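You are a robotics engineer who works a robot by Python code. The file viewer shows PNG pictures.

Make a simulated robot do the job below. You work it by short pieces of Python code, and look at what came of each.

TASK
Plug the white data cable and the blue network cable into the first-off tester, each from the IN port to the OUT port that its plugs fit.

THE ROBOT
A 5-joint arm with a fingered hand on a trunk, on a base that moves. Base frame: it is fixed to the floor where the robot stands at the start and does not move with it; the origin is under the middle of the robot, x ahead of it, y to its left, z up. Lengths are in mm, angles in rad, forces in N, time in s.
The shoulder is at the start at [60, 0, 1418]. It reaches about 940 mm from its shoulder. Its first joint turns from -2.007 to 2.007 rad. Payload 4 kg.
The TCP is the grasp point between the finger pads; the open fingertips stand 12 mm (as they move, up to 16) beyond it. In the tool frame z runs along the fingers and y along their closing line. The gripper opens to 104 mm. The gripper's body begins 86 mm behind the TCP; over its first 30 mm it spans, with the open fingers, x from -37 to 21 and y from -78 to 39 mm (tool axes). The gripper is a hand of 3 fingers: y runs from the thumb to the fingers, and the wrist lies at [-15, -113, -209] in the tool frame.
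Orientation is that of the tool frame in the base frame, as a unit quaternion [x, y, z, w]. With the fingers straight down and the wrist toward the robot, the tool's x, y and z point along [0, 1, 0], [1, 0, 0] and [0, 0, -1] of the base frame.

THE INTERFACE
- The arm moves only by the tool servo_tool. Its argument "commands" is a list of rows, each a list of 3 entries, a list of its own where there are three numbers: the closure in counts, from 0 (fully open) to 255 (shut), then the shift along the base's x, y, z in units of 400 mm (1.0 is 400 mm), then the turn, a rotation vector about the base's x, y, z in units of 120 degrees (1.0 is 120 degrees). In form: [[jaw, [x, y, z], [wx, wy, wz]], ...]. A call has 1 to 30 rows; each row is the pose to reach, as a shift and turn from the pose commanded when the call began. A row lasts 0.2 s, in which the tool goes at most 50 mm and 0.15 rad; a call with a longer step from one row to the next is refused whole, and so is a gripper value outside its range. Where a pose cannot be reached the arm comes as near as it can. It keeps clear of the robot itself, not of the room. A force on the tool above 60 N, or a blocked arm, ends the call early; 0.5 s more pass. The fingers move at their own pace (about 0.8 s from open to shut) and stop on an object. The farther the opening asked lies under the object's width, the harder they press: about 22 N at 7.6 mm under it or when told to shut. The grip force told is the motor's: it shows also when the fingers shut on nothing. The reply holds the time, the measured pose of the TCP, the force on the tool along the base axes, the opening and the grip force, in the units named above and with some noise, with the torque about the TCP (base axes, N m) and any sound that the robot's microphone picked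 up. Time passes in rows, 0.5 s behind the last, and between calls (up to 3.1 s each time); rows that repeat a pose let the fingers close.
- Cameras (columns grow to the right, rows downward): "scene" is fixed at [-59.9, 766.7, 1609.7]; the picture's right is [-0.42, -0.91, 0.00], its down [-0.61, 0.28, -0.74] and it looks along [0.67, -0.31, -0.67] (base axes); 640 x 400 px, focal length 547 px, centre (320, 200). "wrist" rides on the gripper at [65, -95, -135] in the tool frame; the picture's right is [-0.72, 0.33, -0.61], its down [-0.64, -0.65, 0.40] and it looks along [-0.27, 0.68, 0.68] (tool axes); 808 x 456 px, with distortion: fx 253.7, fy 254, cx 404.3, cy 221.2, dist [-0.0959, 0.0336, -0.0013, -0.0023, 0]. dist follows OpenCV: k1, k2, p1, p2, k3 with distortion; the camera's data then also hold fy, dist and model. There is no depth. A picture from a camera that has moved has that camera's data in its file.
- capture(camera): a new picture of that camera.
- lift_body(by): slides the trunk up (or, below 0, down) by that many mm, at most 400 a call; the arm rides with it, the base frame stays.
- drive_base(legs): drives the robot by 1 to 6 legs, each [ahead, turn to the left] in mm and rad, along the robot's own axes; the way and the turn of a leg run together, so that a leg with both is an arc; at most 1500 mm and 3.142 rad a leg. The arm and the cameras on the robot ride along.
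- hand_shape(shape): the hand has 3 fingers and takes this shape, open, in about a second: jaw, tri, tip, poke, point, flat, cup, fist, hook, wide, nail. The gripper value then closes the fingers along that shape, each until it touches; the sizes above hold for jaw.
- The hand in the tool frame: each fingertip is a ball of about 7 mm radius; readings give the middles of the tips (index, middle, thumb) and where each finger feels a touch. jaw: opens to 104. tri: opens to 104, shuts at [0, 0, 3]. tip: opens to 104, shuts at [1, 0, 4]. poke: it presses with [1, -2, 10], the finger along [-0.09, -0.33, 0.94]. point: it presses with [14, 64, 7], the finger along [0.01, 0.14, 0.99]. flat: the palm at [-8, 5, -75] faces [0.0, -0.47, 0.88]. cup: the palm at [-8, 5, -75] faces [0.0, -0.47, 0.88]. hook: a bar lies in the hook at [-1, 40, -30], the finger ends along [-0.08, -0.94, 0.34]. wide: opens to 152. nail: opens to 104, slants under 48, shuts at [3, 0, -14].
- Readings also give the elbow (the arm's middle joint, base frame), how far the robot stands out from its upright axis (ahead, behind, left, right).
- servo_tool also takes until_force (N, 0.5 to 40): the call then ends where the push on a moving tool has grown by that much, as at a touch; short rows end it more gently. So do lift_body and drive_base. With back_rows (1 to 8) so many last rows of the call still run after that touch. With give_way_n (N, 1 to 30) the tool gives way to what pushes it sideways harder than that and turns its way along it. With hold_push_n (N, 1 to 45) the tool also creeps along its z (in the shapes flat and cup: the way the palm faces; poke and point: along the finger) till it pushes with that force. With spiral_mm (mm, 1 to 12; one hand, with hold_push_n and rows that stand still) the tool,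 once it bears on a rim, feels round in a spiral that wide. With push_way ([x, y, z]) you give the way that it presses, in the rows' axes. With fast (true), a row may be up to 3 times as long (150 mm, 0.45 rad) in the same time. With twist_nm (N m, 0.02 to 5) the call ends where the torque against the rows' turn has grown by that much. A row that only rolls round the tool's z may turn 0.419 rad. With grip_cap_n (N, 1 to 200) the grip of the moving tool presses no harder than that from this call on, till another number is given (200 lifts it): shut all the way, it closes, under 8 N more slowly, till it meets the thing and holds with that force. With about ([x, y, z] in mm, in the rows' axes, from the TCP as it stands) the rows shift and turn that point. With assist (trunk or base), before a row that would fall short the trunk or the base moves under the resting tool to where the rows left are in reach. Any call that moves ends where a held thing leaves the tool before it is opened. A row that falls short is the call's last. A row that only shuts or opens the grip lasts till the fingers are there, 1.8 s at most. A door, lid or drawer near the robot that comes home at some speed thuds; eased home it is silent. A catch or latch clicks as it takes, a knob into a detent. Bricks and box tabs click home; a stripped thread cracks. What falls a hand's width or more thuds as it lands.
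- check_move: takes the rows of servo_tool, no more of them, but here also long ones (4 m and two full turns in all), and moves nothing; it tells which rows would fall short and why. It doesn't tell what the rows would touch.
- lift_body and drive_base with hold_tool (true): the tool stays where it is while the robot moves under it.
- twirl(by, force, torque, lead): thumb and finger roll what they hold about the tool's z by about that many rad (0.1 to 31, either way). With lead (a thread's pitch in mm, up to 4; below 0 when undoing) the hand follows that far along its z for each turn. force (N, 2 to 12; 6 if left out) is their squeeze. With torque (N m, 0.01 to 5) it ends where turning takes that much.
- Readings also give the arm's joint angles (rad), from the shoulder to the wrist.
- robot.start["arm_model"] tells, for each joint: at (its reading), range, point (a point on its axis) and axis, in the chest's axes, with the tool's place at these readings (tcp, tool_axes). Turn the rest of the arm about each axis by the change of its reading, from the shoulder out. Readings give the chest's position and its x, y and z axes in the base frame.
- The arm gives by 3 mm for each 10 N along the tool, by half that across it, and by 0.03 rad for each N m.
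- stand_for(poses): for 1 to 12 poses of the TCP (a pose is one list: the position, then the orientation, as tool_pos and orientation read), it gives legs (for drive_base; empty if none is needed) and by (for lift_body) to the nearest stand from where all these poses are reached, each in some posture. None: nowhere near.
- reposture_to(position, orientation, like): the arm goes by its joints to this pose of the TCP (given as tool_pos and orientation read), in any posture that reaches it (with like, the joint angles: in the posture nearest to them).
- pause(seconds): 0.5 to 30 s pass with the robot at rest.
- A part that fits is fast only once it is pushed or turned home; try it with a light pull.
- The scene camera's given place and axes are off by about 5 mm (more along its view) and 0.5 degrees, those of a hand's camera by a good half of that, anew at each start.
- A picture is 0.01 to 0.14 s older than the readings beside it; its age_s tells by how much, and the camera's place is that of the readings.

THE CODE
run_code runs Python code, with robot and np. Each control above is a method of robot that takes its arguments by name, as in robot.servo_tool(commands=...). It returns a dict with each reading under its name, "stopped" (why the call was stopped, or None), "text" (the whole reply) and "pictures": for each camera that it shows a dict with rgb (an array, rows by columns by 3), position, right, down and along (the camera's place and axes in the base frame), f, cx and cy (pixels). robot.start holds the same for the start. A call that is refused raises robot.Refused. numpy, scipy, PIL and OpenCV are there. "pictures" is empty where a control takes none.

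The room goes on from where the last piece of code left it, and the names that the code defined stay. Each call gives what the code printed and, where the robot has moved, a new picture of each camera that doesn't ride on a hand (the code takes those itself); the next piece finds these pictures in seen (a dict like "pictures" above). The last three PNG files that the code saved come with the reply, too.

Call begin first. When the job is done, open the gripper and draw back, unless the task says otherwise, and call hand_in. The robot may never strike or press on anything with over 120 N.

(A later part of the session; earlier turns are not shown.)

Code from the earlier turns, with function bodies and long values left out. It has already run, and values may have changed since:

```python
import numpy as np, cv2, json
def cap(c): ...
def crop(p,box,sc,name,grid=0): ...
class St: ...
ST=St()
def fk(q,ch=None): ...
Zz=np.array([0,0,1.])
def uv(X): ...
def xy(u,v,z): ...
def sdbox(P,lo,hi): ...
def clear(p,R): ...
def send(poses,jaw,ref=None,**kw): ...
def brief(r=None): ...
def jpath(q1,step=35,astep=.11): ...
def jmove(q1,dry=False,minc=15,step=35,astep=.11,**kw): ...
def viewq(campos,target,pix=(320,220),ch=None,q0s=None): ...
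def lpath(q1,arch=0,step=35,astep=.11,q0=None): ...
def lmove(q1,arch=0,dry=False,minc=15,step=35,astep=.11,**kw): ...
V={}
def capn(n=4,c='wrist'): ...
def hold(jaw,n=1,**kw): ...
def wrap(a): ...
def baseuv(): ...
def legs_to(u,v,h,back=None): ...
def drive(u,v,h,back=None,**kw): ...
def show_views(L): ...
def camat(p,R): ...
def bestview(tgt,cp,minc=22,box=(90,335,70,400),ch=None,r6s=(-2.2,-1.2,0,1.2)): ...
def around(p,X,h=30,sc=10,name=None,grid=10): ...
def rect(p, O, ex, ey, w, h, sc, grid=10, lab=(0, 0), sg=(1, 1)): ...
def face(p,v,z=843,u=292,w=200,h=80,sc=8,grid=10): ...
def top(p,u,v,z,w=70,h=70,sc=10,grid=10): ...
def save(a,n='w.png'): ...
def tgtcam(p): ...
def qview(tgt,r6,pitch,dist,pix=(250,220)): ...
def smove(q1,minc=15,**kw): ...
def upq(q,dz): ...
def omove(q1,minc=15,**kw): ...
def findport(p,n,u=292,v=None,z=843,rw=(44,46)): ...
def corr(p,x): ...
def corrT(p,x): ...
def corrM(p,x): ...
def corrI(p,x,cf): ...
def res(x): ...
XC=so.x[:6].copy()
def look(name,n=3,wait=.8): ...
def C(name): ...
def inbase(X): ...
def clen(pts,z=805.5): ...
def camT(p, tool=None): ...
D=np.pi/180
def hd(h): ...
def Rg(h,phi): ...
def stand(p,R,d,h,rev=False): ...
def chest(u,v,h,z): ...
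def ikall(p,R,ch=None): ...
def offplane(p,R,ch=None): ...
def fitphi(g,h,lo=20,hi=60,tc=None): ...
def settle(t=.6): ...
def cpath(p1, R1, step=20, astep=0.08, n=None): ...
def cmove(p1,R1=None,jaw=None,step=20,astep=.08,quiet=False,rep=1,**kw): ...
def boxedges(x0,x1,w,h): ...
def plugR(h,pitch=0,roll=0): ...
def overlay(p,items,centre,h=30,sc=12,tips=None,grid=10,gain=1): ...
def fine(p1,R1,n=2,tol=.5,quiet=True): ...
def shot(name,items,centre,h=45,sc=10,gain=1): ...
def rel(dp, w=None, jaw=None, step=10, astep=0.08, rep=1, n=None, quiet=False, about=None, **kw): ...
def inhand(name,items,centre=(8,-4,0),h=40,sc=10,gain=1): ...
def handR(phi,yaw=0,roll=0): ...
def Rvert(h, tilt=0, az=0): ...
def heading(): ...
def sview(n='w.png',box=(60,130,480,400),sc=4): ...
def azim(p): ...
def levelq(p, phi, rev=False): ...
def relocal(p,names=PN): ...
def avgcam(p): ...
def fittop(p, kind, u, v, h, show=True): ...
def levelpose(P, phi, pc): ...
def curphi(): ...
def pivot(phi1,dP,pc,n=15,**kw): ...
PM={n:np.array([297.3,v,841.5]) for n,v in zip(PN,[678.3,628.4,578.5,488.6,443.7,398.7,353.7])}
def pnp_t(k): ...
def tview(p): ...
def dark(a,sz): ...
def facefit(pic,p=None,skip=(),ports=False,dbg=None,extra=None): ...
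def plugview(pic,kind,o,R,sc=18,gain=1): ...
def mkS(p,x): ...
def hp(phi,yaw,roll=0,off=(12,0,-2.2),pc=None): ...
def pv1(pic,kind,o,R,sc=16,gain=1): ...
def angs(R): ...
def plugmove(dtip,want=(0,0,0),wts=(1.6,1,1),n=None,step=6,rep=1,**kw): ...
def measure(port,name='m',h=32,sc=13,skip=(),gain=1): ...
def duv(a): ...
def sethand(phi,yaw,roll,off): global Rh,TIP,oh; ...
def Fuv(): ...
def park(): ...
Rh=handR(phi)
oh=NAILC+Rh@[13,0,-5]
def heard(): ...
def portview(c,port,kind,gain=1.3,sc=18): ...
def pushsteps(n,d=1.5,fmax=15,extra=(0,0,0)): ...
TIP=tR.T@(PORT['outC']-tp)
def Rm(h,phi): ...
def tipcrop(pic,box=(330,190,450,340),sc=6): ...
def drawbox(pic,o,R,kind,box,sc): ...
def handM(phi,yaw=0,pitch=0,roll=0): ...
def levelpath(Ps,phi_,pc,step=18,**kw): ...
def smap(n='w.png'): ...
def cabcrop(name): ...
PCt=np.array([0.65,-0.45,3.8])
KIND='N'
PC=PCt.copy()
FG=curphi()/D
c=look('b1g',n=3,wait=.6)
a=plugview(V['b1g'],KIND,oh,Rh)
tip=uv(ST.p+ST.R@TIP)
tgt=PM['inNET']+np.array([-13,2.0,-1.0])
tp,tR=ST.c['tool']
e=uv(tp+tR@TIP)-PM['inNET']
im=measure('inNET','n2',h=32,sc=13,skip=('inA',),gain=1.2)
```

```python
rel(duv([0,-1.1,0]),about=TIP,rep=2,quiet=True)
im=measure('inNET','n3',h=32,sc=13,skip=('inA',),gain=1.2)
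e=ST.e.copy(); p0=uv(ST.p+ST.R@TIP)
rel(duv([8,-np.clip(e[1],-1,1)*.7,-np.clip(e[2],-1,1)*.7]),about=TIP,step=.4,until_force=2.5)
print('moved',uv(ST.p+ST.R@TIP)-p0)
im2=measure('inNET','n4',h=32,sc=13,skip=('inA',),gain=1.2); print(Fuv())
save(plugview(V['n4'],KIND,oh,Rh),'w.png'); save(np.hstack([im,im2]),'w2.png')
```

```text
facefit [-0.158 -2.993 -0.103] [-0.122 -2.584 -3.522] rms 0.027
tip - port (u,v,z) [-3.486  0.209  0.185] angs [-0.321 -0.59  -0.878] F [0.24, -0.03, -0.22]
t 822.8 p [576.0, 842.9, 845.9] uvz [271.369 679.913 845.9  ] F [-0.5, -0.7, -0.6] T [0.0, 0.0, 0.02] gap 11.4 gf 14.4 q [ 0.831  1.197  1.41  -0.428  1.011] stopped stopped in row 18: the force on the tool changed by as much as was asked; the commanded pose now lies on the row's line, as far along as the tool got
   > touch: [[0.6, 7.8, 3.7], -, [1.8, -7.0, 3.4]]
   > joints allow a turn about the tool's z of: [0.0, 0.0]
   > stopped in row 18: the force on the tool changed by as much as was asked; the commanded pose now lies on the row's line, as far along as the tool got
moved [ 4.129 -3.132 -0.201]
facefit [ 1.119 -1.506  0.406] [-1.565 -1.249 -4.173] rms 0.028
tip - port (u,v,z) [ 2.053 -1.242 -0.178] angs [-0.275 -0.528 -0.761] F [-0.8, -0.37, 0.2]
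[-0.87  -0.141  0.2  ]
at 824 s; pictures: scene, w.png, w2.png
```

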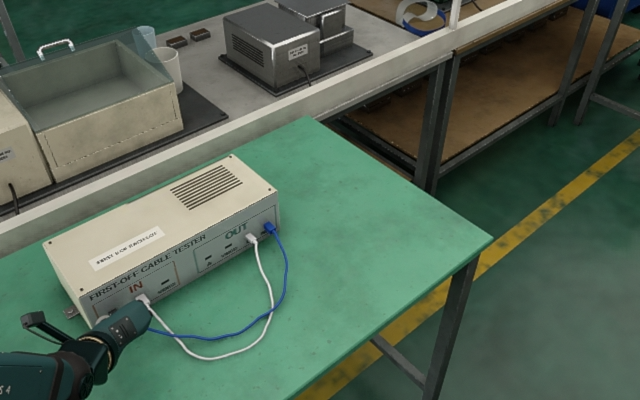

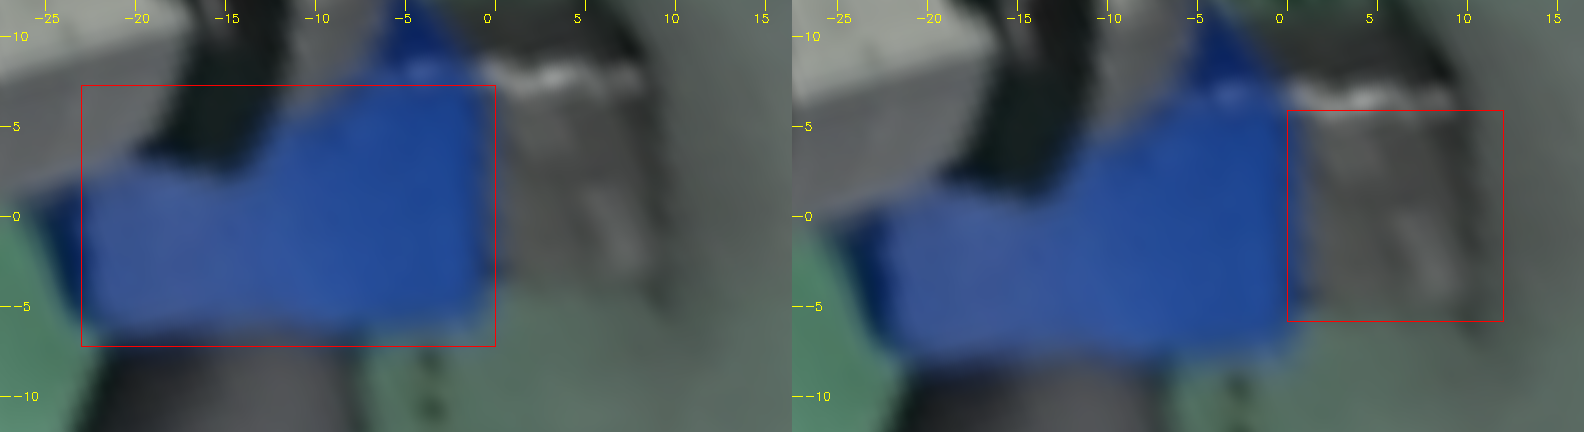

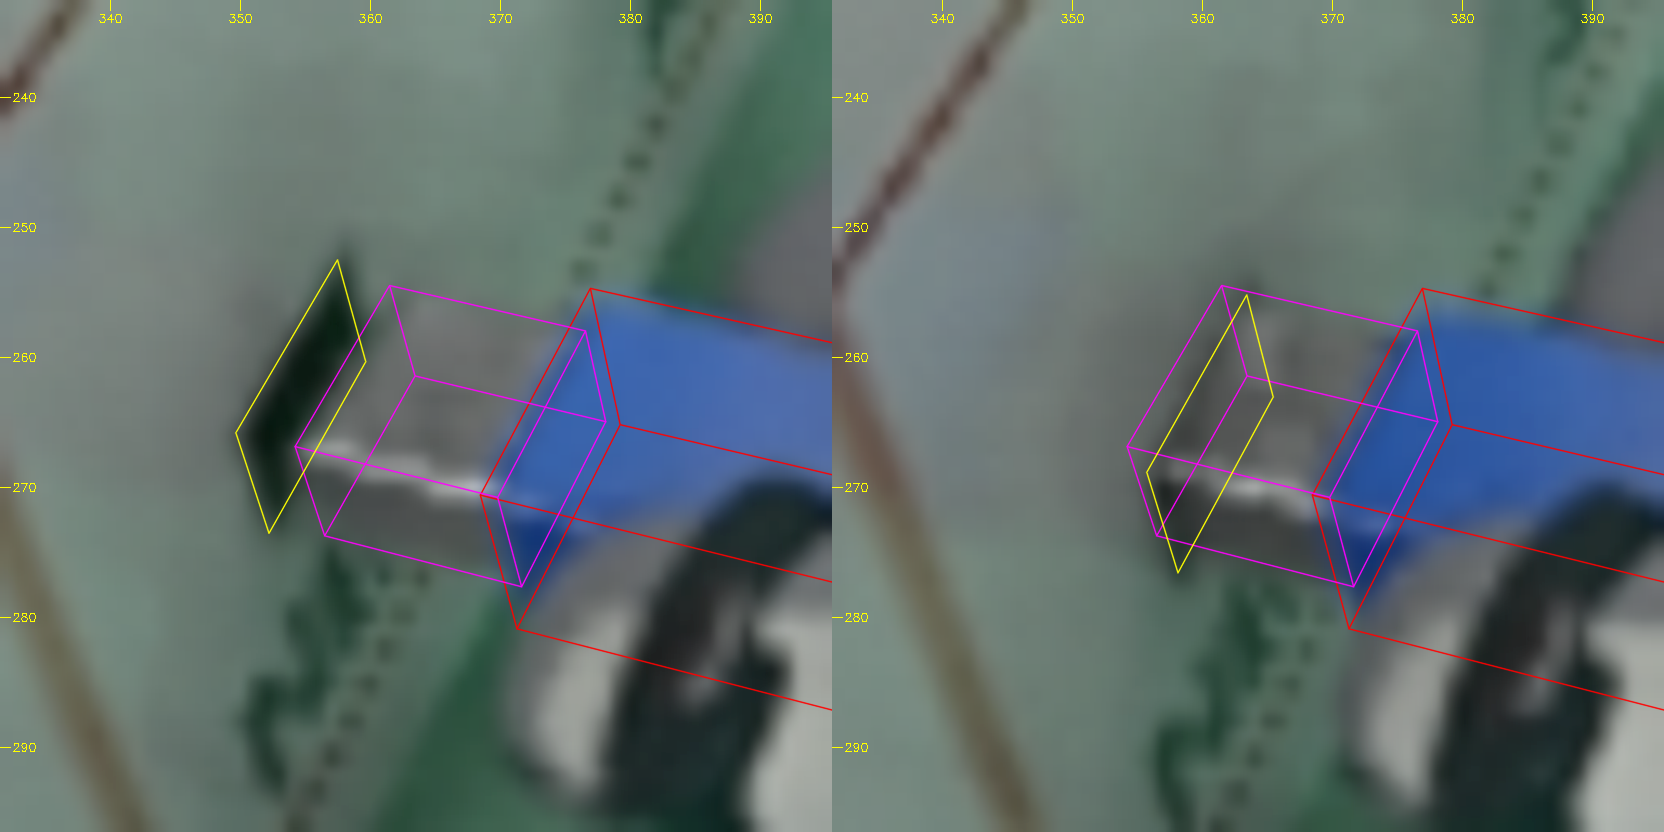

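```python
pushsteps(4,1.6,14,extra=(0,0.25,0))
im=measure('inNET','n5',h=32,sc=13,skip=('inA',),gain=1.2); print(Fuv())
save(portview(ST.c,'inNET','N'),'w.png'); save(corr(V['n5'],XC)['rgb'],'raw.png')
```

```text
[-2.74  -0.365  0.32 ] [272.513 679.177 846.1  ] 21.8 10.5 [[1.8, 7.9, 3.9], None, [1.9, -7.0, 2.4]] [0.02, 0.0, 0.0] None None
[-5.47   0.493  0.2  ] [273.865 680.668 846.1  ] 22.1 10.3 [[1.1, 8.2, 2.5], None, [0.7, -7.5, 3.3]] [-0.02, 0.01, 0.05] None None
[-6.591 -0.543  0.2  ] [274.077 679.57  847.1  ] 22.0 10.3 [[1.0, 8.3, 2.9], None, [1.5, -7.6, 2.9]] [-0.02, 0.01, -0.01] None None
[-4.934 -0.56  -0.58 ] [275.305 680.991 846.1  ] 22.2 10.3 [[1.0, 8.2, 4.2], None, [1.0, -7.5, 3.1]] [0.01, -0.01, -0.02] None None
facefit [ 1.851 -2.132  0.286] [-1.203 -0.883 -4.789] rms 0.027
tip - port (u,v,z) [ 6.268 -0.969 -0.018] angs [-0.292 -0.437 -0.569] F [-4.14, -1.19, -0.38]
[-4.308 -0.03  -0.38 ]
at 830 s; pictures: scene, w.png, raw.png
```

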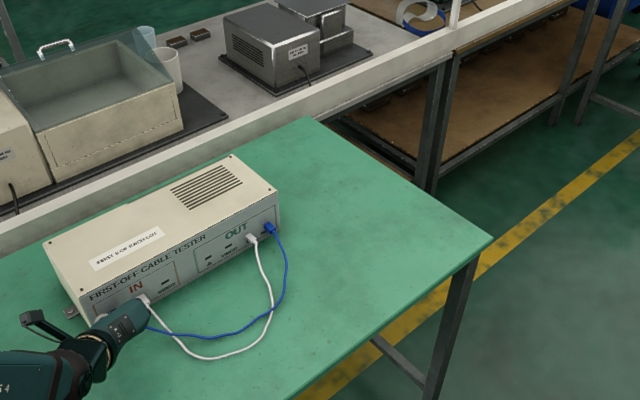

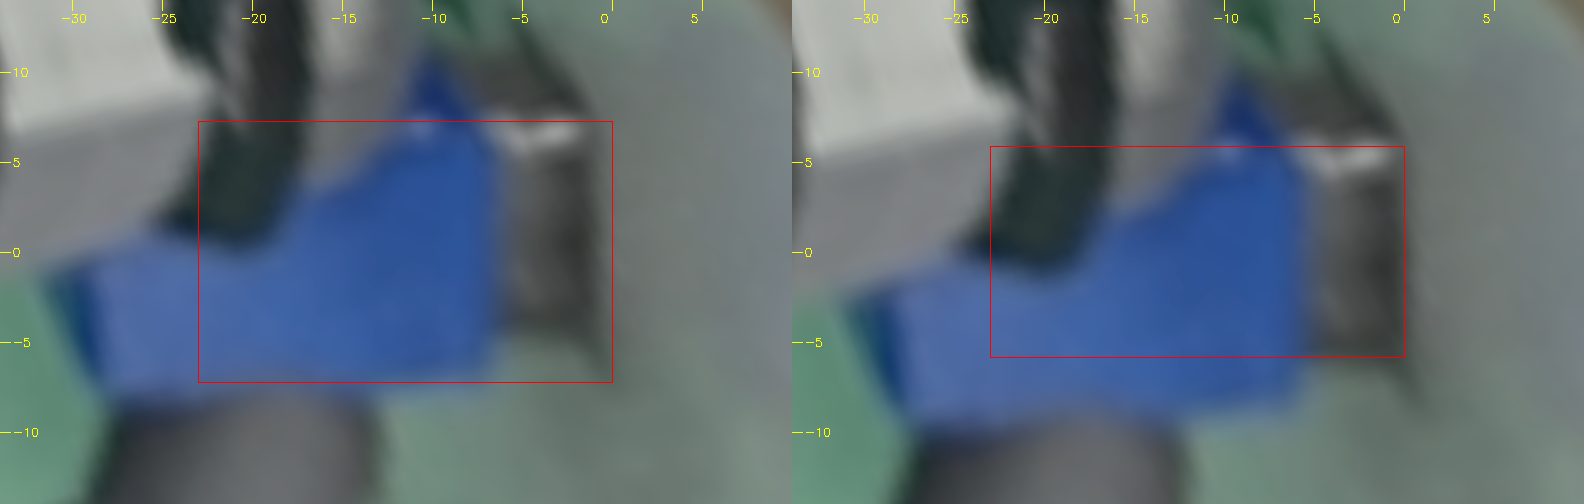

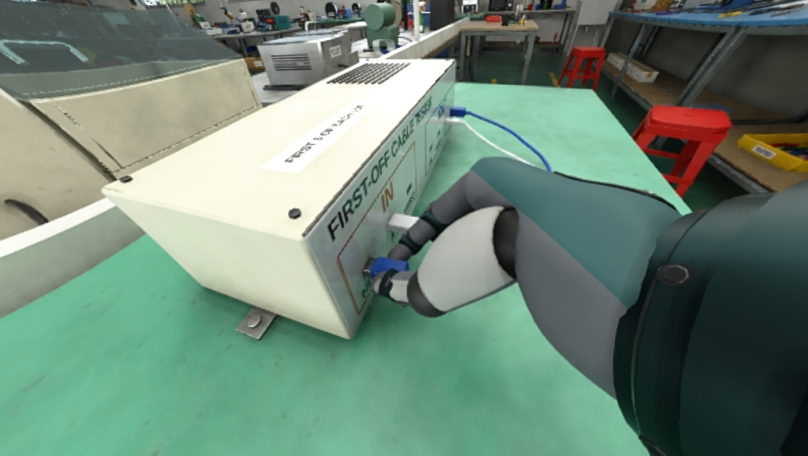

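```python
pushsteps(8,1.6,17,extra=(0,0.2,0))
im=measure('inNET','n6',h=32,sc=13,skip=('inA',),gain=1.2); print(Fuv()); heard()
save(portview(ST.c,'inNET','N'),'w.png')
```

```text
[-7.276 -0.58  -0.47 ] [276.188 680.433 844.4  ] 22.1 10.3 [[1.2, 7.8, 4.4], None, [1.1, -6.9, 2.5]] [-0.02, 0.02, 0.0] None None
[-9.264 -1.414 -0.76 ] [277.436 680.81  846.1  ] 21.9 10.3 [[1.4, 8.3, 4.0], None, [0.9, -7.1, 2.7]] [-0.02, 0.02, -0.03] None None
[-11.032  -1.127  -0.1  ] [278.017 679.92  845.9  ] 21.8 10.3 [[1.2, 7.9, 4.3], None, [1.4, -7.4, 3.1]] [0.01, 0.03, -0.03] None None
[-13.464  -0.872  -0.72 ] [278.429 679.909 846.   ] 22.3 10.3 [[0.6, 7.9, 4.4], None, [0.5, -7.3, 3.0]] [-0.06, 0.03, -0.01] None None
[-10.261  -0.71    0.42 ] [283.533 681.076 845.1  ] 22.2 10.3 [[0.7, 8.6, 4.2], None, [2.7, -7.0, 3.9]] [-0.01, 0.01, -0.02] snap None
facefit [ 0.467 -2.078 -0.27 ] [-1.194 -1.107 -4.317] rms 0.029
tip - port (u,v,z) [13.069 -0.732 -0.847] angs [ 0.118 -0.293 -0.293] F [-9.01, -2.92, 0.33]
[-9.464 -0.383  0.33 ]
[(150, 'clock: 254.4', 'heard: thud'), (214, 'clock: 364.9', 'heard: snap'), (309, 'clock: 496.5', 'heard: snap'), (435, 'clock: 728.4', 'heard: snap'), (502, 'clock: 837.3', 'heard: snap')]
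at 838 s; pictures: scene, w.png
```

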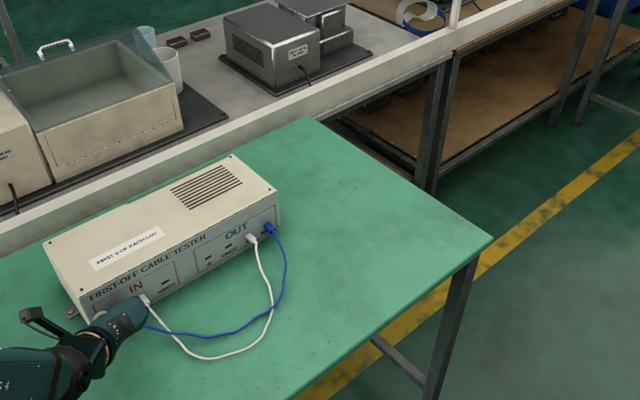

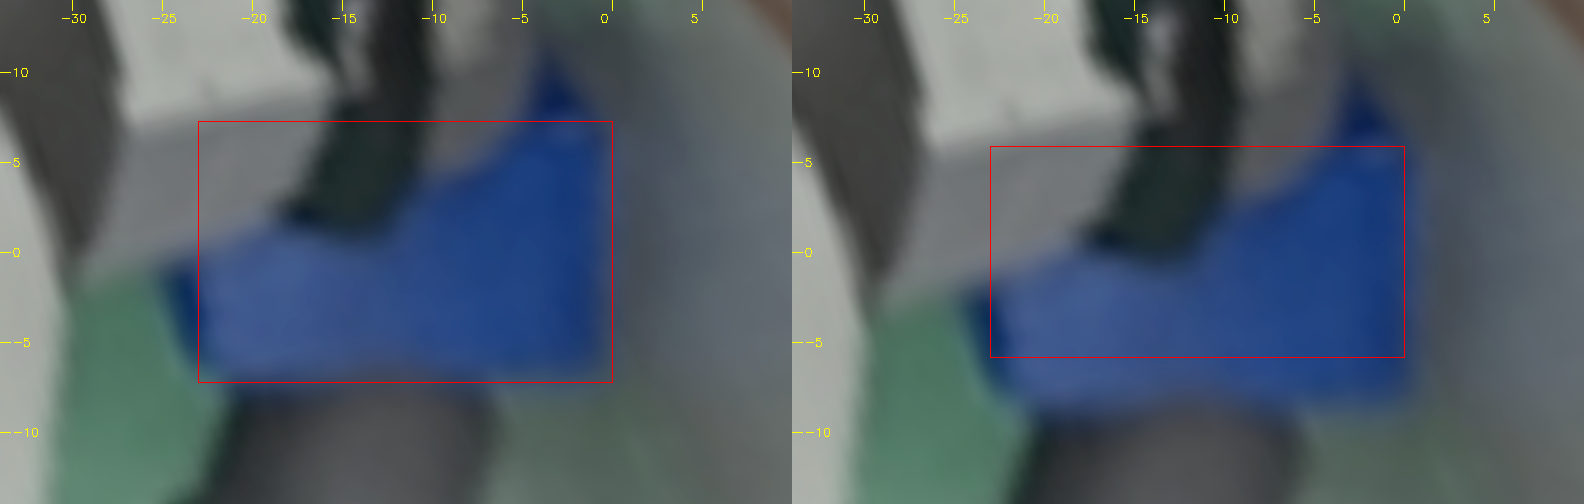

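```python
pushsteps(2,1.2,14)
look('n7',n=2); a=portview(facefit(V['n7'],skip=('inA','inNET')),'inNET','N',sc=14)
for i in range(12):
    F=Fuv()
    if F[0]>2.0: break
    d=-np.clip((2.6-F[0])*.25,.5,2)
    rel(duv([d,np.clip(F[1]*.12,-.3,.3),np.clip(F[2]*.12,-.3,.3)]),about=TIP,step=.5,rep=3,quiet=True)
    print(Fuv(),uv(ST.p),ST.r['finger_force'],ST.r.get('heard'))
look('n8',n=2); b=portview(facefit(V['n8'],skip=('inA','inNET')),'inNET','N',sc=14); print(Fuv())
save(np.vstack([a,b]),'w.png')
```

```text
[-10.591  -0.887  -0.24 ] [283.822 680.995 845.   ] 22.1 10.3 [[0.8, 7.5, 3.7], None, [1.6, -6.8, 2.5]] [0.0, 0.01, -0.03] None None
[-13.237  -1.175   0.   ] [284.169 680.379 845.4  ] 21.8 10.3 [[0.7, 7.9, 2.9], None, [0.3, -6.9, 3.2]] [-0.01, 0.06, 0.0] None None
facefit [ 0.945 -1.758  0.238] [-0.93   0.407 -4.355] rms 0.031
[-10.539   0.116   0.13 ] [283.922 680.24  845.4  ] 22.3 None
[-5.459 -1.026 -0.65 ] [282.231 680.506 845.2  ] 22.5 None
[-2.114 -0.467 -2.48 ] [281.723 680.545 845.2  ] 22.3 None
[-1.093 -2.384 -1.62 ] [281.06  681.145 844.2  ] 22.2 None
[ 2.115 -0.53  -0.4  ] [280.629 679.605 843.8  ] 12.5 None
facefit [ 0.327 -1.956  0.16 ] [-0.093  0.377 -4.484] rms 0.035
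[ 1.75  -0.687 -0.9  ]
at 850 s; pictures: scene, w.png
```

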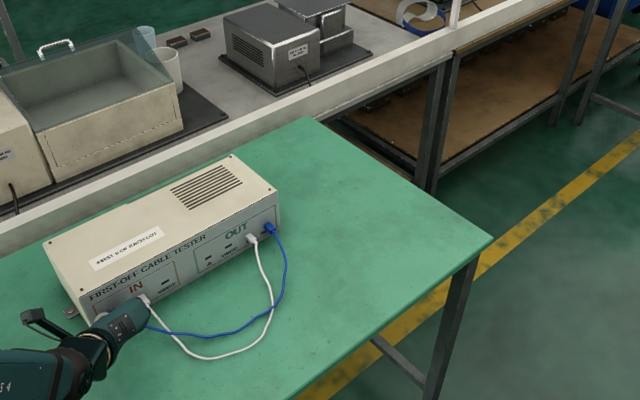

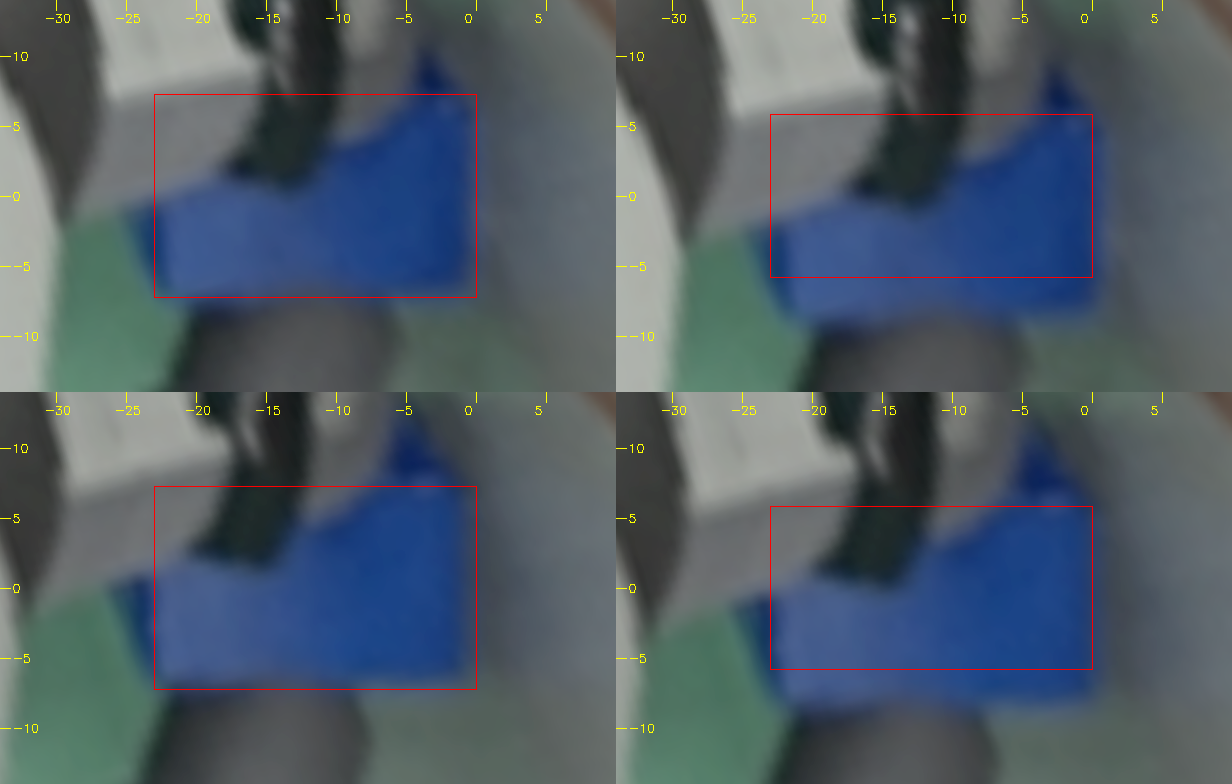

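```python
for i in range(6):
    F=Fuv()
    if F[0]<-6: break
    rel(duv([1.3,np.clip(F[1]*.12,-.3,.3),np.clip(F[2]*.12,-.3,.3)]),about=TIP,step=.5,rep=3,quiet=True); print(Fuv(),ST.r['finger_force'],ST.r.get('heard'))
rel(duv([-1.2,0,0]),about=TIP,step=.5,rep=3,quiet=True); print(Fuv())
hold(255,2,grip_cap_n=4); print(Fuv())
hold(207,2); brief()
rel(duv([-8,0,22]),about=TIP,step=3,until_force=4)
rel(duv([-25,25,30]),about=TIP,step=8,until_force=4)
c=look('n9'); save(c['rgb'],'raw.png')
cc=facefit(V['n9'],skip=('inA','inNET'))
save(np.vstack([portview(cc,'inNET','N',sc=14),portview(cc,'inA','A',sc=14)]),'w.png')
```

```text
[-1.378  0.344  1.32 ] 9.2 None
[-4.21  -0.535  0.05 ] 22.2 None
[-4.573 -2.053  0.06 ] 22.0 None
[-7.253 -0.794  0.41 ] 21.7 None
[-6.345  0.074  0.82 ]
[-5.459  0.532  0.42 ]
t 859.5 p [587.1, 844.6, 844.1] uvz [282.516 678.557 844.1  ] F [-0.1, 0.5, -0.6] T [0.02, 0.01, -0.02] gap 17.7 gf 0.0 q [ 0.82   1.216  1.367 -0.403  1.018] stopped None
   > mean force: [-0.33, -0.19, -0.01]
   > joints allow a turn about the tool's z of: [0.0, 0.0]
t 861.5 p [580.0, 844.7, 866.6] uvz [275.706 680.568 866.6  ] F [0.0, 0.5, 0.3] T [-0.06, 0.0, 0.02] gap 16.9 gf 0.0 q [ 0.827  1.152  1.428 -0.401  1.014] stopped None
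   > joints allow a turn about the tool's z of: [0.0, 0.0]
t 864.0 p [551.1, 862.9, 897.1] uvz [252.783 705.886 897.1  ] F [-0.5, 0.7, 0.0] T [-0.01, -0.03, 0.0] gap 16.9 gf 0.1 q [ 0.827  1.019  1.623 -0.463  1.014] stopped None
   > joints allow a turn about the tool's z of: [0.0, 0.0]
facefit [-0.078 -1.85  -0.084] [-0.342 -1.537 -1.712] rms 0.035
at 865 s; pictures: scene, raw.png, w.png
```

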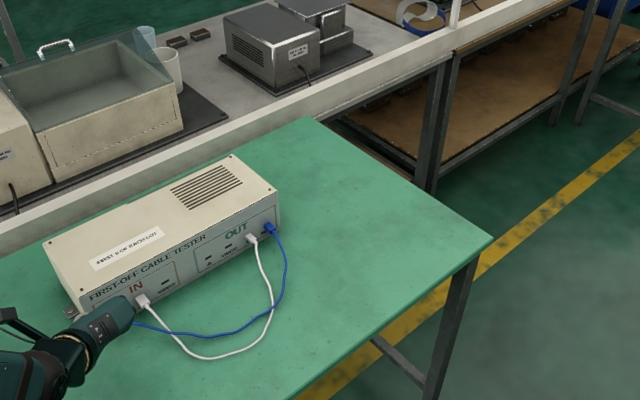

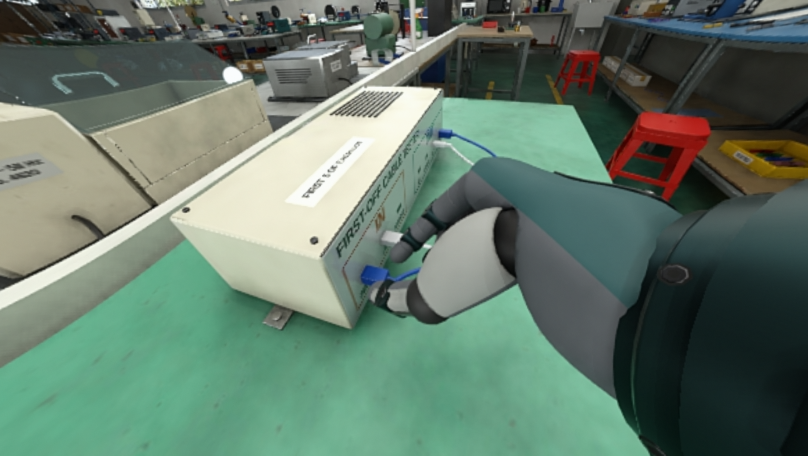

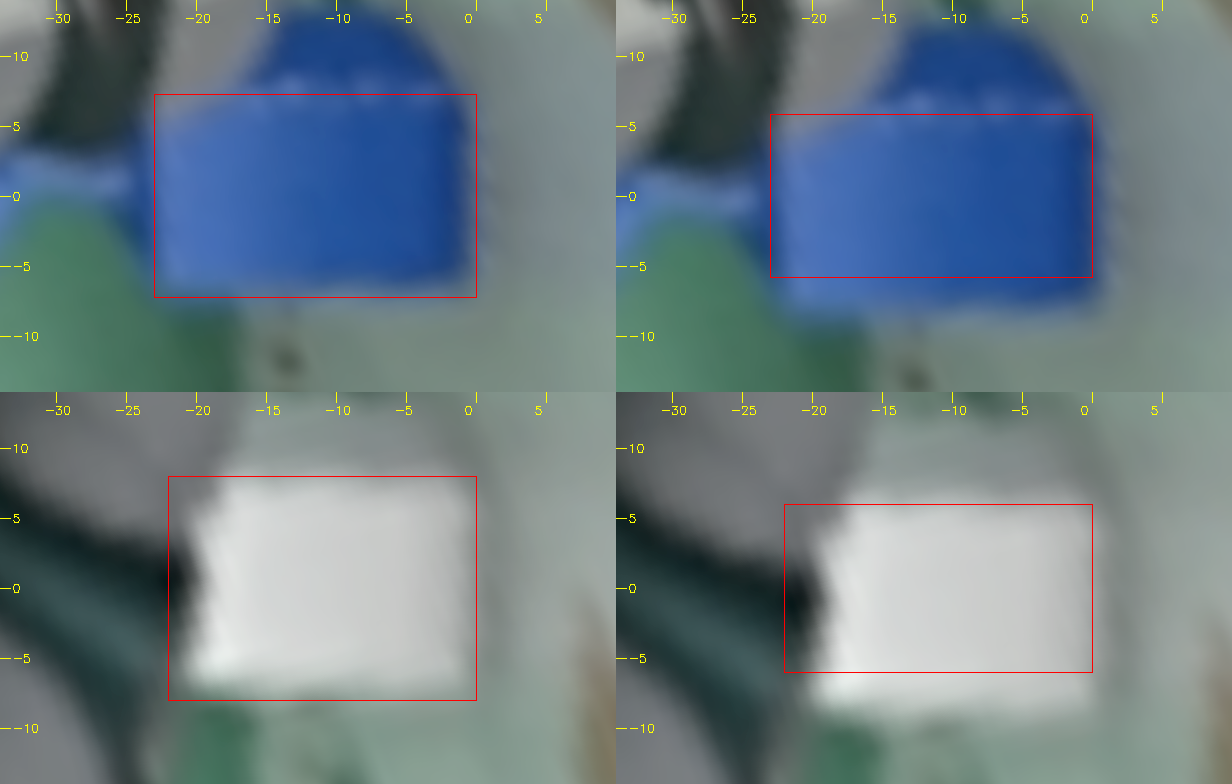

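```python
park()
drive(-520,1198,0,back=True)
drive(-520,910,0,back=True)
drive(-312,905,0,back=False)
p,R,h=levelpose(xy(252,385,897),42*D,PCt); q,e,a=ikall(p,R)
jmove(np.r_[q[0],ST.q[1:]])
lmove(q,arch=25)
c=look('f1',n=4); save(c['rgb'],'raw.png')
cc=facefit(V['f1'],skip=('outC','outNET'))
save(np.vstack([portview(cc,'outNET','N',sc=14),portview(cc,'outC','C',sc=14)]),'w.png')
```

```text
rows 6 min clear [205.009 111.228] err 0.0
t 867.8 p [386.9, 961.2, 1015.4] uvz [ 121.168  844.817 1015.4  ] F [0.8, -0.6, 0.2] T [0.0, 0.01, -0.01] gap 16.9 gf 0.0 q [ 0.826  0.349  2.253 -0.201  0.606] stopped None
   > joints allow a turn about the tool's z of: [0.0, 0.0]
rows 13 min clear [204.736 193.077]
t 871.0 p [420.6, 1367.6, 1018.9] uvz [ 263.194 1227.08  1018.9  ] F [0.7, -0.3, 0.4] T [-0.02, 0.04, -0.02] gap 16.9 gf 0.0 q [ 0.003  0.344  2.25  -0.195  0.593] stopped None
   > joints allow a turn about the tool's z of: [0.0, 0.0]
legs [[0.0, 0.006147060267679194], [-215.31583466846016, 0.0]]
t 873.2 p [212.8, 1309.8, 1019.3] uvz [  47.506 1227.448 1019.3  ] F [0.2, -0.5, -0.2] T [-0.01, -0.01, -0.04] gap 16.9 gf 0.2 q [ 0.002  0.344  2.25  -0.195  0.593] stopped None
base [-520.504 1199.356   -0.007] [606.0, 286.0, 326.0, 326.0]
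legs [[0.0, 1.5795382866104877], [-289.35604005369527, 0.0], [0.0, -1.5725382866104873]]
t 882.7 p [291.1, 1015.4, 1017.6] uvz [  43.529  922.84  1017.6  ] F [-0.7, -0.3, 0.1] T [0.01, 0.01, 0.02] gap 16.9 gf 0.0 q [ 0.003  0.344  2.251 -0.197  0.593] stopped None
base [-527.685  913.713   -0.032] [607.0, 286.0, 326.0, 326.0]
legs [[0.0, -0.008376941485000344], [215.86120703670124, 0.0], [0.0, 0.04037694148500037]]
t 885.2 p [495.9, 1083.1, 1017.9] uvz [ 258.998  932.814 1017.9  ] F [-0.2, -0.2, 0.2] T [-0.03, 0.0, 0.03] gap 16.9 gf 0.0 q [ 0.003  0.344  2.251 -0.197  0.593] stopped None
base [-308.102  906.855    0.003] [606.0, 286.0, 326.0, 326.0]
rows 13 min clear [207.066 103.442]
t 888.4 p [457.8, 662.2, 1018.9] uvz [ 108.826  537.774 1018.9  ] F [0.1, 0.1, 0.4] T [0.01, -0.01, 0.0] gap 16.9 gf 0.1 q [ 0.857  0.347  2.244 -0.188  0.597] stopped None
   > joints allow a turn about the tool's z of: [0.0, 0.0]
rows 9 min clear [87.947 31.379] err 0.0
t 891.5 p [633.9, 549.7, 895.6] uvz [248.072 381.96  895.6  ] F [-0.5, 0.4, 0.4] T [0.02, -0.01, 0.02] gap 16.9 gf 0.0 q [ 0.86   1.045  1.529 -0.367  0.977] stopped None
   > joints allow a turn about the tool's z of: [0.0, 0.0]
facefit [ 0.887 -1.909  1.574] [ 2.482  2.904 -2.363] rms 0.023
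at 892 s; pictures: scene, raw.png, w.png
```

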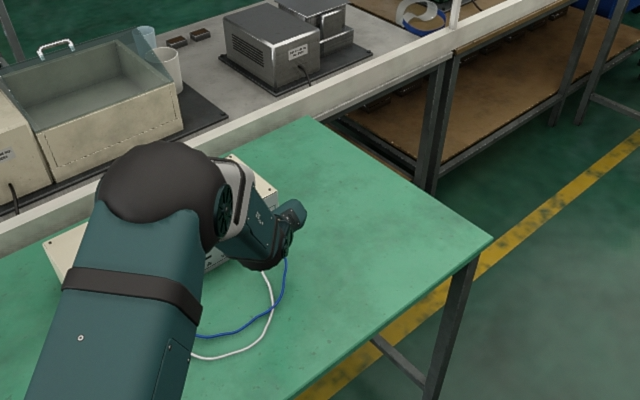

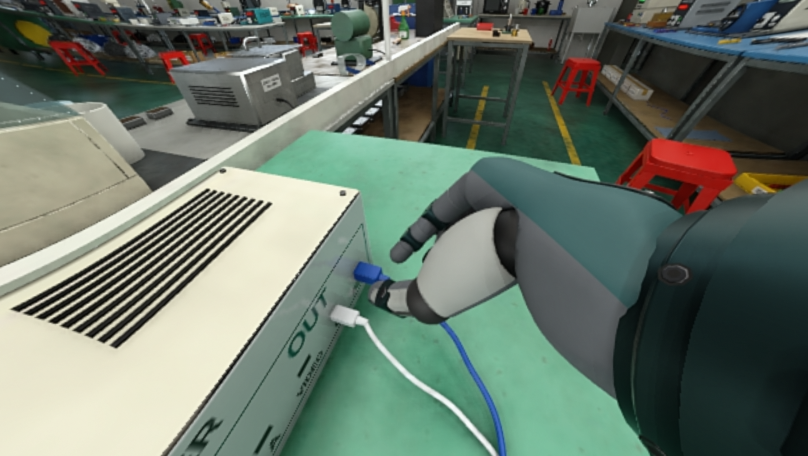

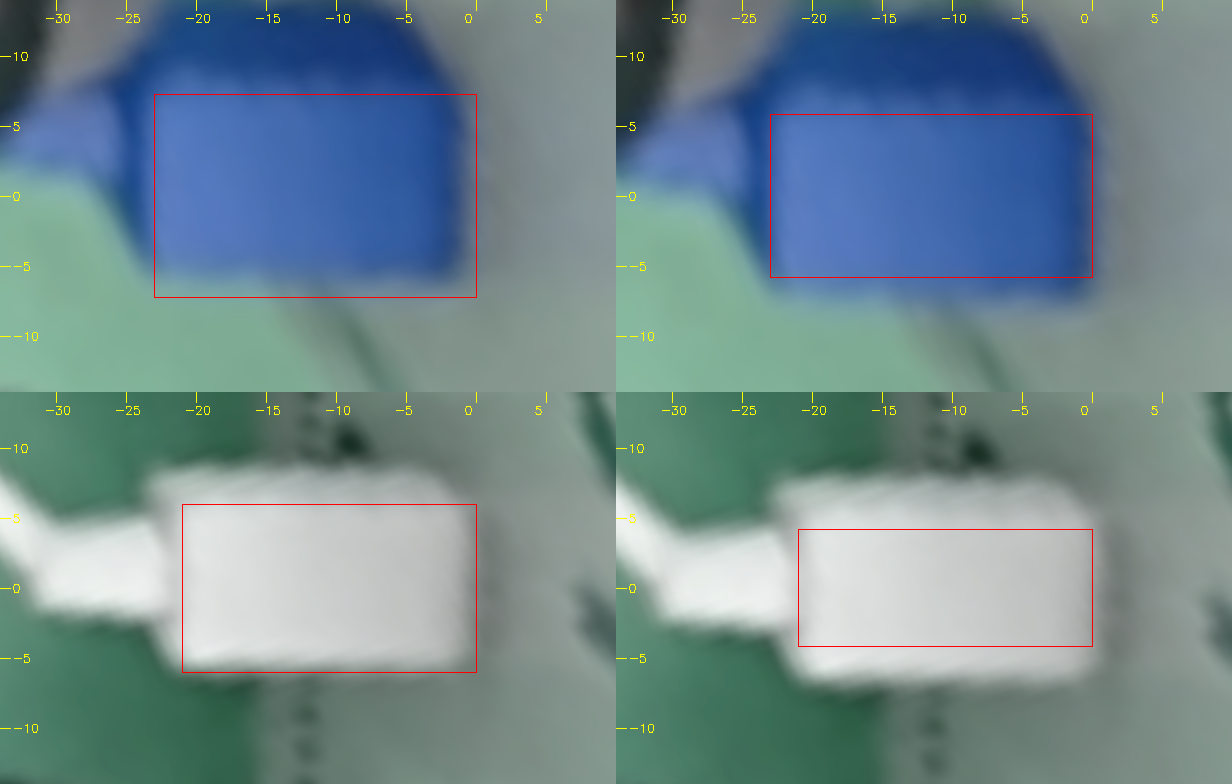

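```python
tp,tR=cc['tool']; cur=uv(tp+tR@PCt); print(cur)
tgt=np.array([283.5,354.0,842.5])
f=fitphi(xy(283.5,356,841),0,20,70,PCt); print(f/D)
ST.jaw=197
hold(197,1)
P0=fk(ST.q)[0]+fk(ST.q)[1]@PCt
levelpath([P0+duv(tgt-cur+[-10,0,22])],f,PCt,step=6)
look('f2',n=2); c2=facefit(V['f2'],skip=('outC','outNET')); tp,tR=c2['tool']; cur=uv(tp+tR@PCt); print(cur)
rel(duv(tgt-cur),about=PCt,step=2,rep=2,until_force=3)
look('f3',n=2); c3=facefit(V['f3'],skip=('outC','outNET')); tp,tR=c3['tool']; print(uv(tp+tR@PCt),Fuv())
save(portview(c3,'outNET','N'),'w.png')
```

```text
[251.339 380.029 894.654]
41.27130370871256
Traceback (most recent call last):
  File "code148", line 7, in <module>
    levelpath([P0+duv(tgt-cur+[-10,0,22])],f,PCt,step=6)
    ~~~~~~~~~^^^^^^^^^^^^^^^^^^^^^^^^^^^^^^^^^^^^^^^^^^^
  File "code103", line 7, in levelpath
    p,R,h=levelpose(P0+(P-P0)*i/n,phi_,np.array(pc)); q,e,a=ik(p,R,q); assert e<1; ps.append(fk(q))
                                                                              ^^^
AssertionError
at 893 s; pictures: scene
```

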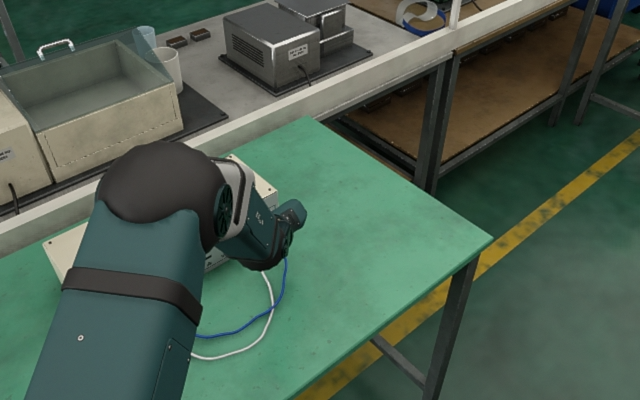

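```python
print(robot.start['arm_model'].keys() if hasattr(robot.start['arm_model'],'keys') else robot.start['arm_model'])
print(ST.p, fk(ST.q)[0])
```

```text
dict_keys(['at', 'range', 'point', 'axis', 'slides', 'tcp', 'tool_axes'])
[633.9 549.7 895.6] [ 410.34  -629.014 1710.817]
at 893 s; pictures: none, as the robot has not moved
```

```python
P0=np.array(robot.start['arm_model']['tcp'],float)
print(ST.p, fk(ST.q)[0]); assert np.linalg.norm(ST.p-fk(ST.q)[0])<4
pin=fk(ST.q)[0]+fk(ST.q)[1]@PCt
levelpath([pin+duv(tgt-cur+[-10,0,22])],f,PCt,step=6)
look('f2',n=2); cf2=facefit(V['f2'],skip=('outC','outNET')); tp,tR=cf2['tool']; cur=uv(tp+tR@PCt); print(cur)
rel(duv(tgt-cur),about=PCt,step=2,rep=2,until_force=3)
look('f3',n=2); cf3=facefit(V['f3'],skip=('outC','outNET')); tp,tR=cf3['tool']; print(uv(tp+tR@PCt),Fuv())
save(portview(cf3,'outNET','N'),'w.png')
```

```text
[633.9 549.7 895.6] [634.533 550.538 896.476]
t 895.3 p [659.5, 532.3, 868.1] uvz [268.032 358.302 868.1  ] F [-1.2, -0.1, 0.2] T [0.0, 0.02, 0.0] gap 19.7 gf 0.1 q [ 0.86   1.173  1.337 -0.298  0.972] stopped None
   > joints allow a turn about the tool's z of: [0.0, 0.0]
   heading -0.4880431013445465 pinch [271.045 358.709 865.687]
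facefit [ 1.714 -1.521  1.729] [ 2.772  2.59  -1.492] rms 0.028
[272.478 356.422 867.597]
t 899.5 p [671.4, 534.0, 844.2] uvz [279.95  356.731 844.2  ] F [0.7, -0.1, -0.3] T [-0.01, -0.02, 0.0] gap 19.7 gf 0.0 q [ 0.852  1.255  1.248 -0.29   0.977] stopped None
   > mean force: [0.15, 0.27, -0.13]
   > joints allow a turn about the tool's z of: [0.0, 0.0]
facefit [ 0.892 -2.24   1.834] [ 2.299  3.677 -1.426] rms 0.028
[283.102 354.595 842.366] [ 0.017  0.099 -0.18 ]
at 900 s; pictures: scene, w.png
```

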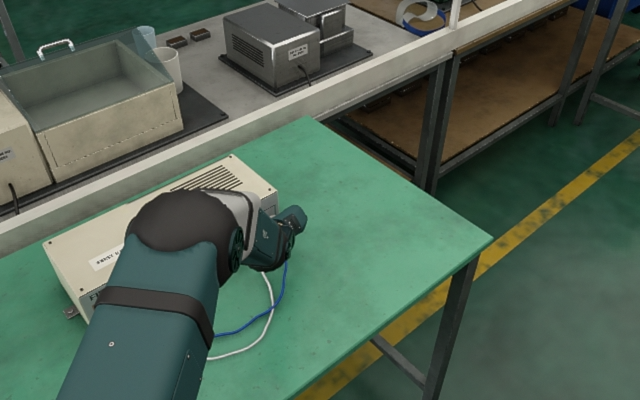

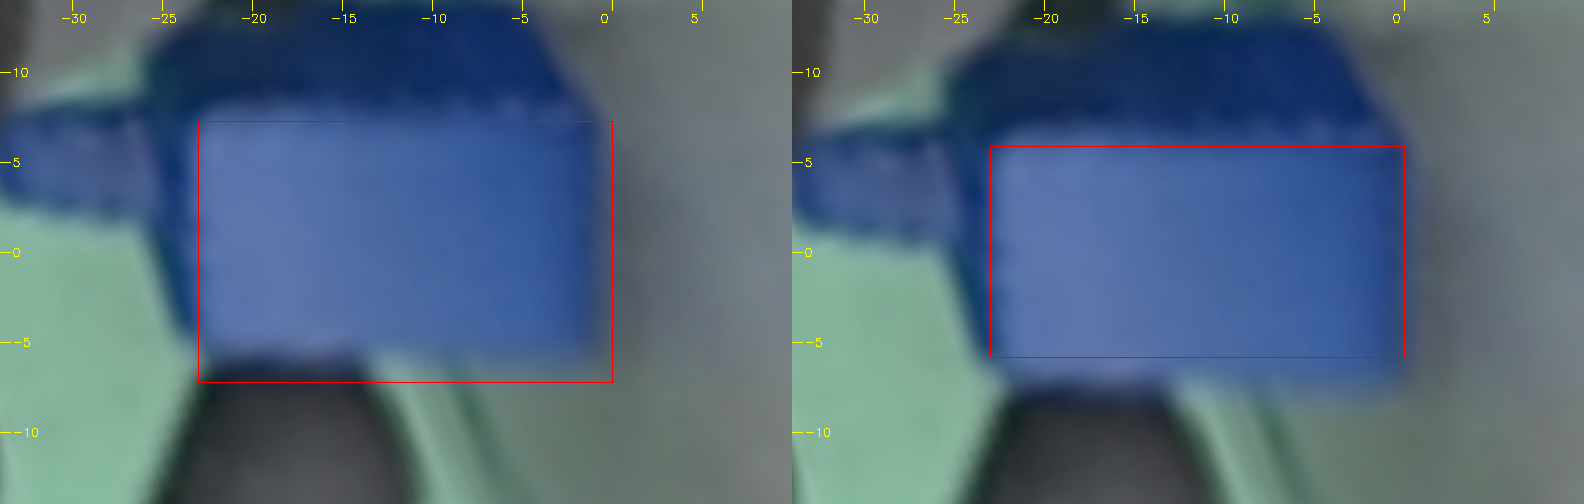

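```python
rel(duv([0.8,-0.3,-0.3]),about=PCt,quiet=True)
hold(255,4,grip_cap_n=4); print(Fuv(),ST.r['finger_gap'],ST.r['finger_force'])
hold(255,3,grip_cap_n=200); print(Fuv(),ST.r['finger_gap'],ST.r['finger_force'])
sethand(curphi()/D,0,0,(13.4,0,0))
pushsteps(8,1.3,11)
look('f4',n=2); a=portview(facefit(V['f4'],skip=('outC','outNET')),'outNET','N',sc=14)
while Fuv()[0]<-7:
    rel(duv([-1.3,0,0]),about=TIP,step=.5,rep=3,quiet=True); print(Fuv())
hold(255,2,grip_cap_n=4); print(Fuv())
hold(203,2); brief()
look('f5',n=2); b=portview(facefit(V['f5'],skip=('outC','outNET')),'outNET','N',sc=14)
save(np.vstack([a,b]),'w.png'); heard()
```

```text
[-0.114 -0.591 -0.01 ] 9.3 4.0
[ 0.397 -1.773 -0.23 ] 8.5 22.1
[-0.683  0.897  0.17 ] [281.051 353.618 841.6  ] 21.9 8.0 [[1.9, 6.8, 4.2], None, [0.4, -7.1, 2.6]] [0.01, 0.03, -0.01] None None
[-4.826 -1.546  0.01 ] [282.222 355.575 843.   ] 22.0 7.9 [[1.0, 6.3, 3.9], None, [-0.5, -7.7, 2.5]] [0.0, 0.03, -0.03] None None
[-5.402 -1.416  0.27 ] [282.222 355.575 842.9  ] 22.3 7.9 [[0.3, 7.1, 4.2], None, [0.1, -8.1, 3.4]] [0.0, 0.0, 0.01] None None
[-9.451 -0.448  0.04 ] [282.608 355.467 843.   ] 22.0 7.9 [[1.3, 6.7, 3.6], None, [-0.1, -7.9, 3.7]] [0.0, 0.0, -0.02] None None
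[-13.838  -0.799  -0.14 ] [283.239 355.498 842.   ] 22.5 8.0 [[1.0, 7.2, 4.7], None, [-1.2, -8.4, 3.1]] [-0.02, 0.01, 0.0] None None
facefit [ 1.164 -2.228  1.022] [ 1.243  3.547 -3.715] rms 0.032
[-9.534 -0.56   0.04 ]
[-6.979 -1.597 -0.14 ]
[-6.405 -1.291  0.35 ]
t 915.8 p [673.8, 532.0, 843.1] uvz [281.722 354.158 843.1  ] F [1.1, 0.3, -0.7] T [-0.01, -0.02, -0.02] gap 22.2 gf 0.0 q [ 0.85   1.265  1.227 -0.279  0.979] stopped None
   > mean force: [-0.56, -0.14, 0.01]
   > joints allow a turn about the tool's z of: [0.0, 0.0]
facefit [ 1.48  -1.912  1.201] [ 2.469  3.04  -2.735] rms 0.033
[(150, 'clock: 254.4', 'heard: thud'), (214, 'clock: 364.9', 'heard: snap'), (309, 'clock: 496.5', 'heard: snap'), (435, 'clock: 728.4', 'heard: snap'), (502, 'clock: 837.3', 'heard: snap')]
at 917 s; pictures: scene, w.png
```

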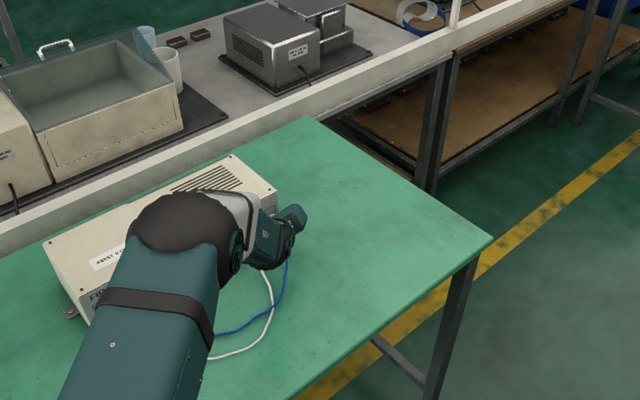

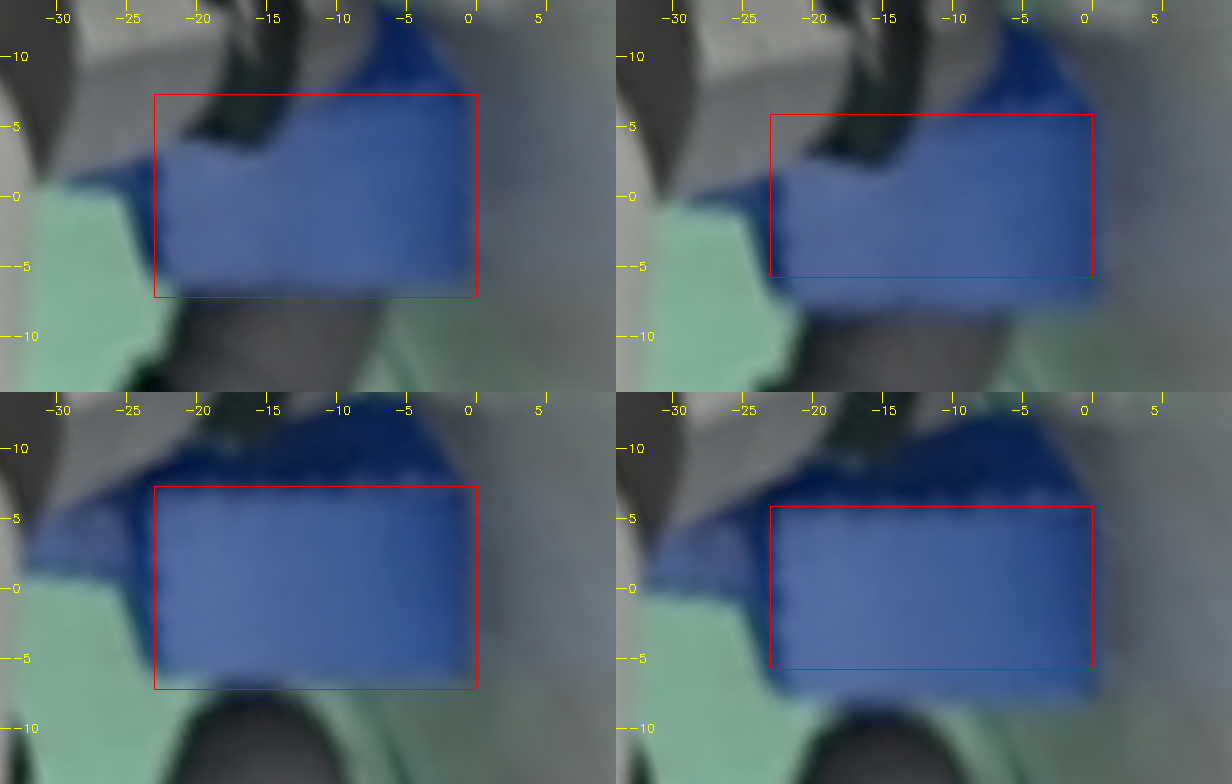

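```python
rel(duv([-8,0,22]),about=TIP,step=3,until_force=4,quiet=True); print(ST.r['stopped'])
rel(duv([-32,10,38]),about=TIP,step=8,until_force=4,quiet=True); print(ST.r['stopped'])
park()
hold(0,2,grip_cap_n=200)
drive(-470,907,0,back=True)
settle(5); brief()
sc_=cap('scene')
save(crop(sc_,(60,180,340,390),5,None),'w.png'); heard()
```

```text
None
None
rows 7 min clear [203.855 112.199] err 0.0
t 925.2 p [449.6, 650.3, 1015.5] uvz [  97.721  528.526 1015.5  ] F [0.3, 0.4, -0.9] T [0.0, 0.03, -0.01] gap 22.2 gf 0.1 q [ 0.885  0.353  2.251 -0.204  0.599] stopped None
   > joints allow a turn about the tool's z of: [0.0, 0.0]
rows 13 min clear [202.738  99.672]
t 928.5 p [497.0, 1086.8, 1017.1] uvz [ 261.055  936.08  1017.1  ] F [0.2, 0.2, -0.2] T [0.01, 0.03, 0.01] gap 22.2 gf 0.1 q [-0.002  0.351  2.246 -0.197  0.595] stopped None
   > joints allow a turn about the tool's z of: [0.0, 0.0]
legs [[-161.80129349678307, 0.0]]
t 935.5 p [339.5, 1041.4, 1015.8] uvz [  97.147  934.827 1015.8  ] F [-1.0, -0.4, -0.6] T [-0.03, 0.03, 0.03] gap 97.7 gf 0.0 q [-0.002  0.353  2.244 -0.197  0.595] stopped None
base [-474.965  900.614    0.001] [635.0, 286.0, 326.0, 326.0]
t 940.6 p [339.8, 1043.0, 1016.6] uvz [  97.868  936.287 1016.6  ] F [-0.8, -0.2, -0.3] T [-0.01, -0.02, 0.02] gap 97.7 gf 0.0 q [-0.002  0.353  2.246 -0.197  0.595] stopped None
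   > mean force: [-0.02, 0.02, -0.04]
[(150, 'clock: 254.4', 'heard: thud'), (214, 'clock: 364.9', 'heard: snap'), (309, 'clock: 496.5', 'heard: snap'), (435, 'clock: 728.4', 'heard: snap'), (502, 'clock: 837.3', 'heard: snap')]
at 941 s; pictures: scene, w.png
```

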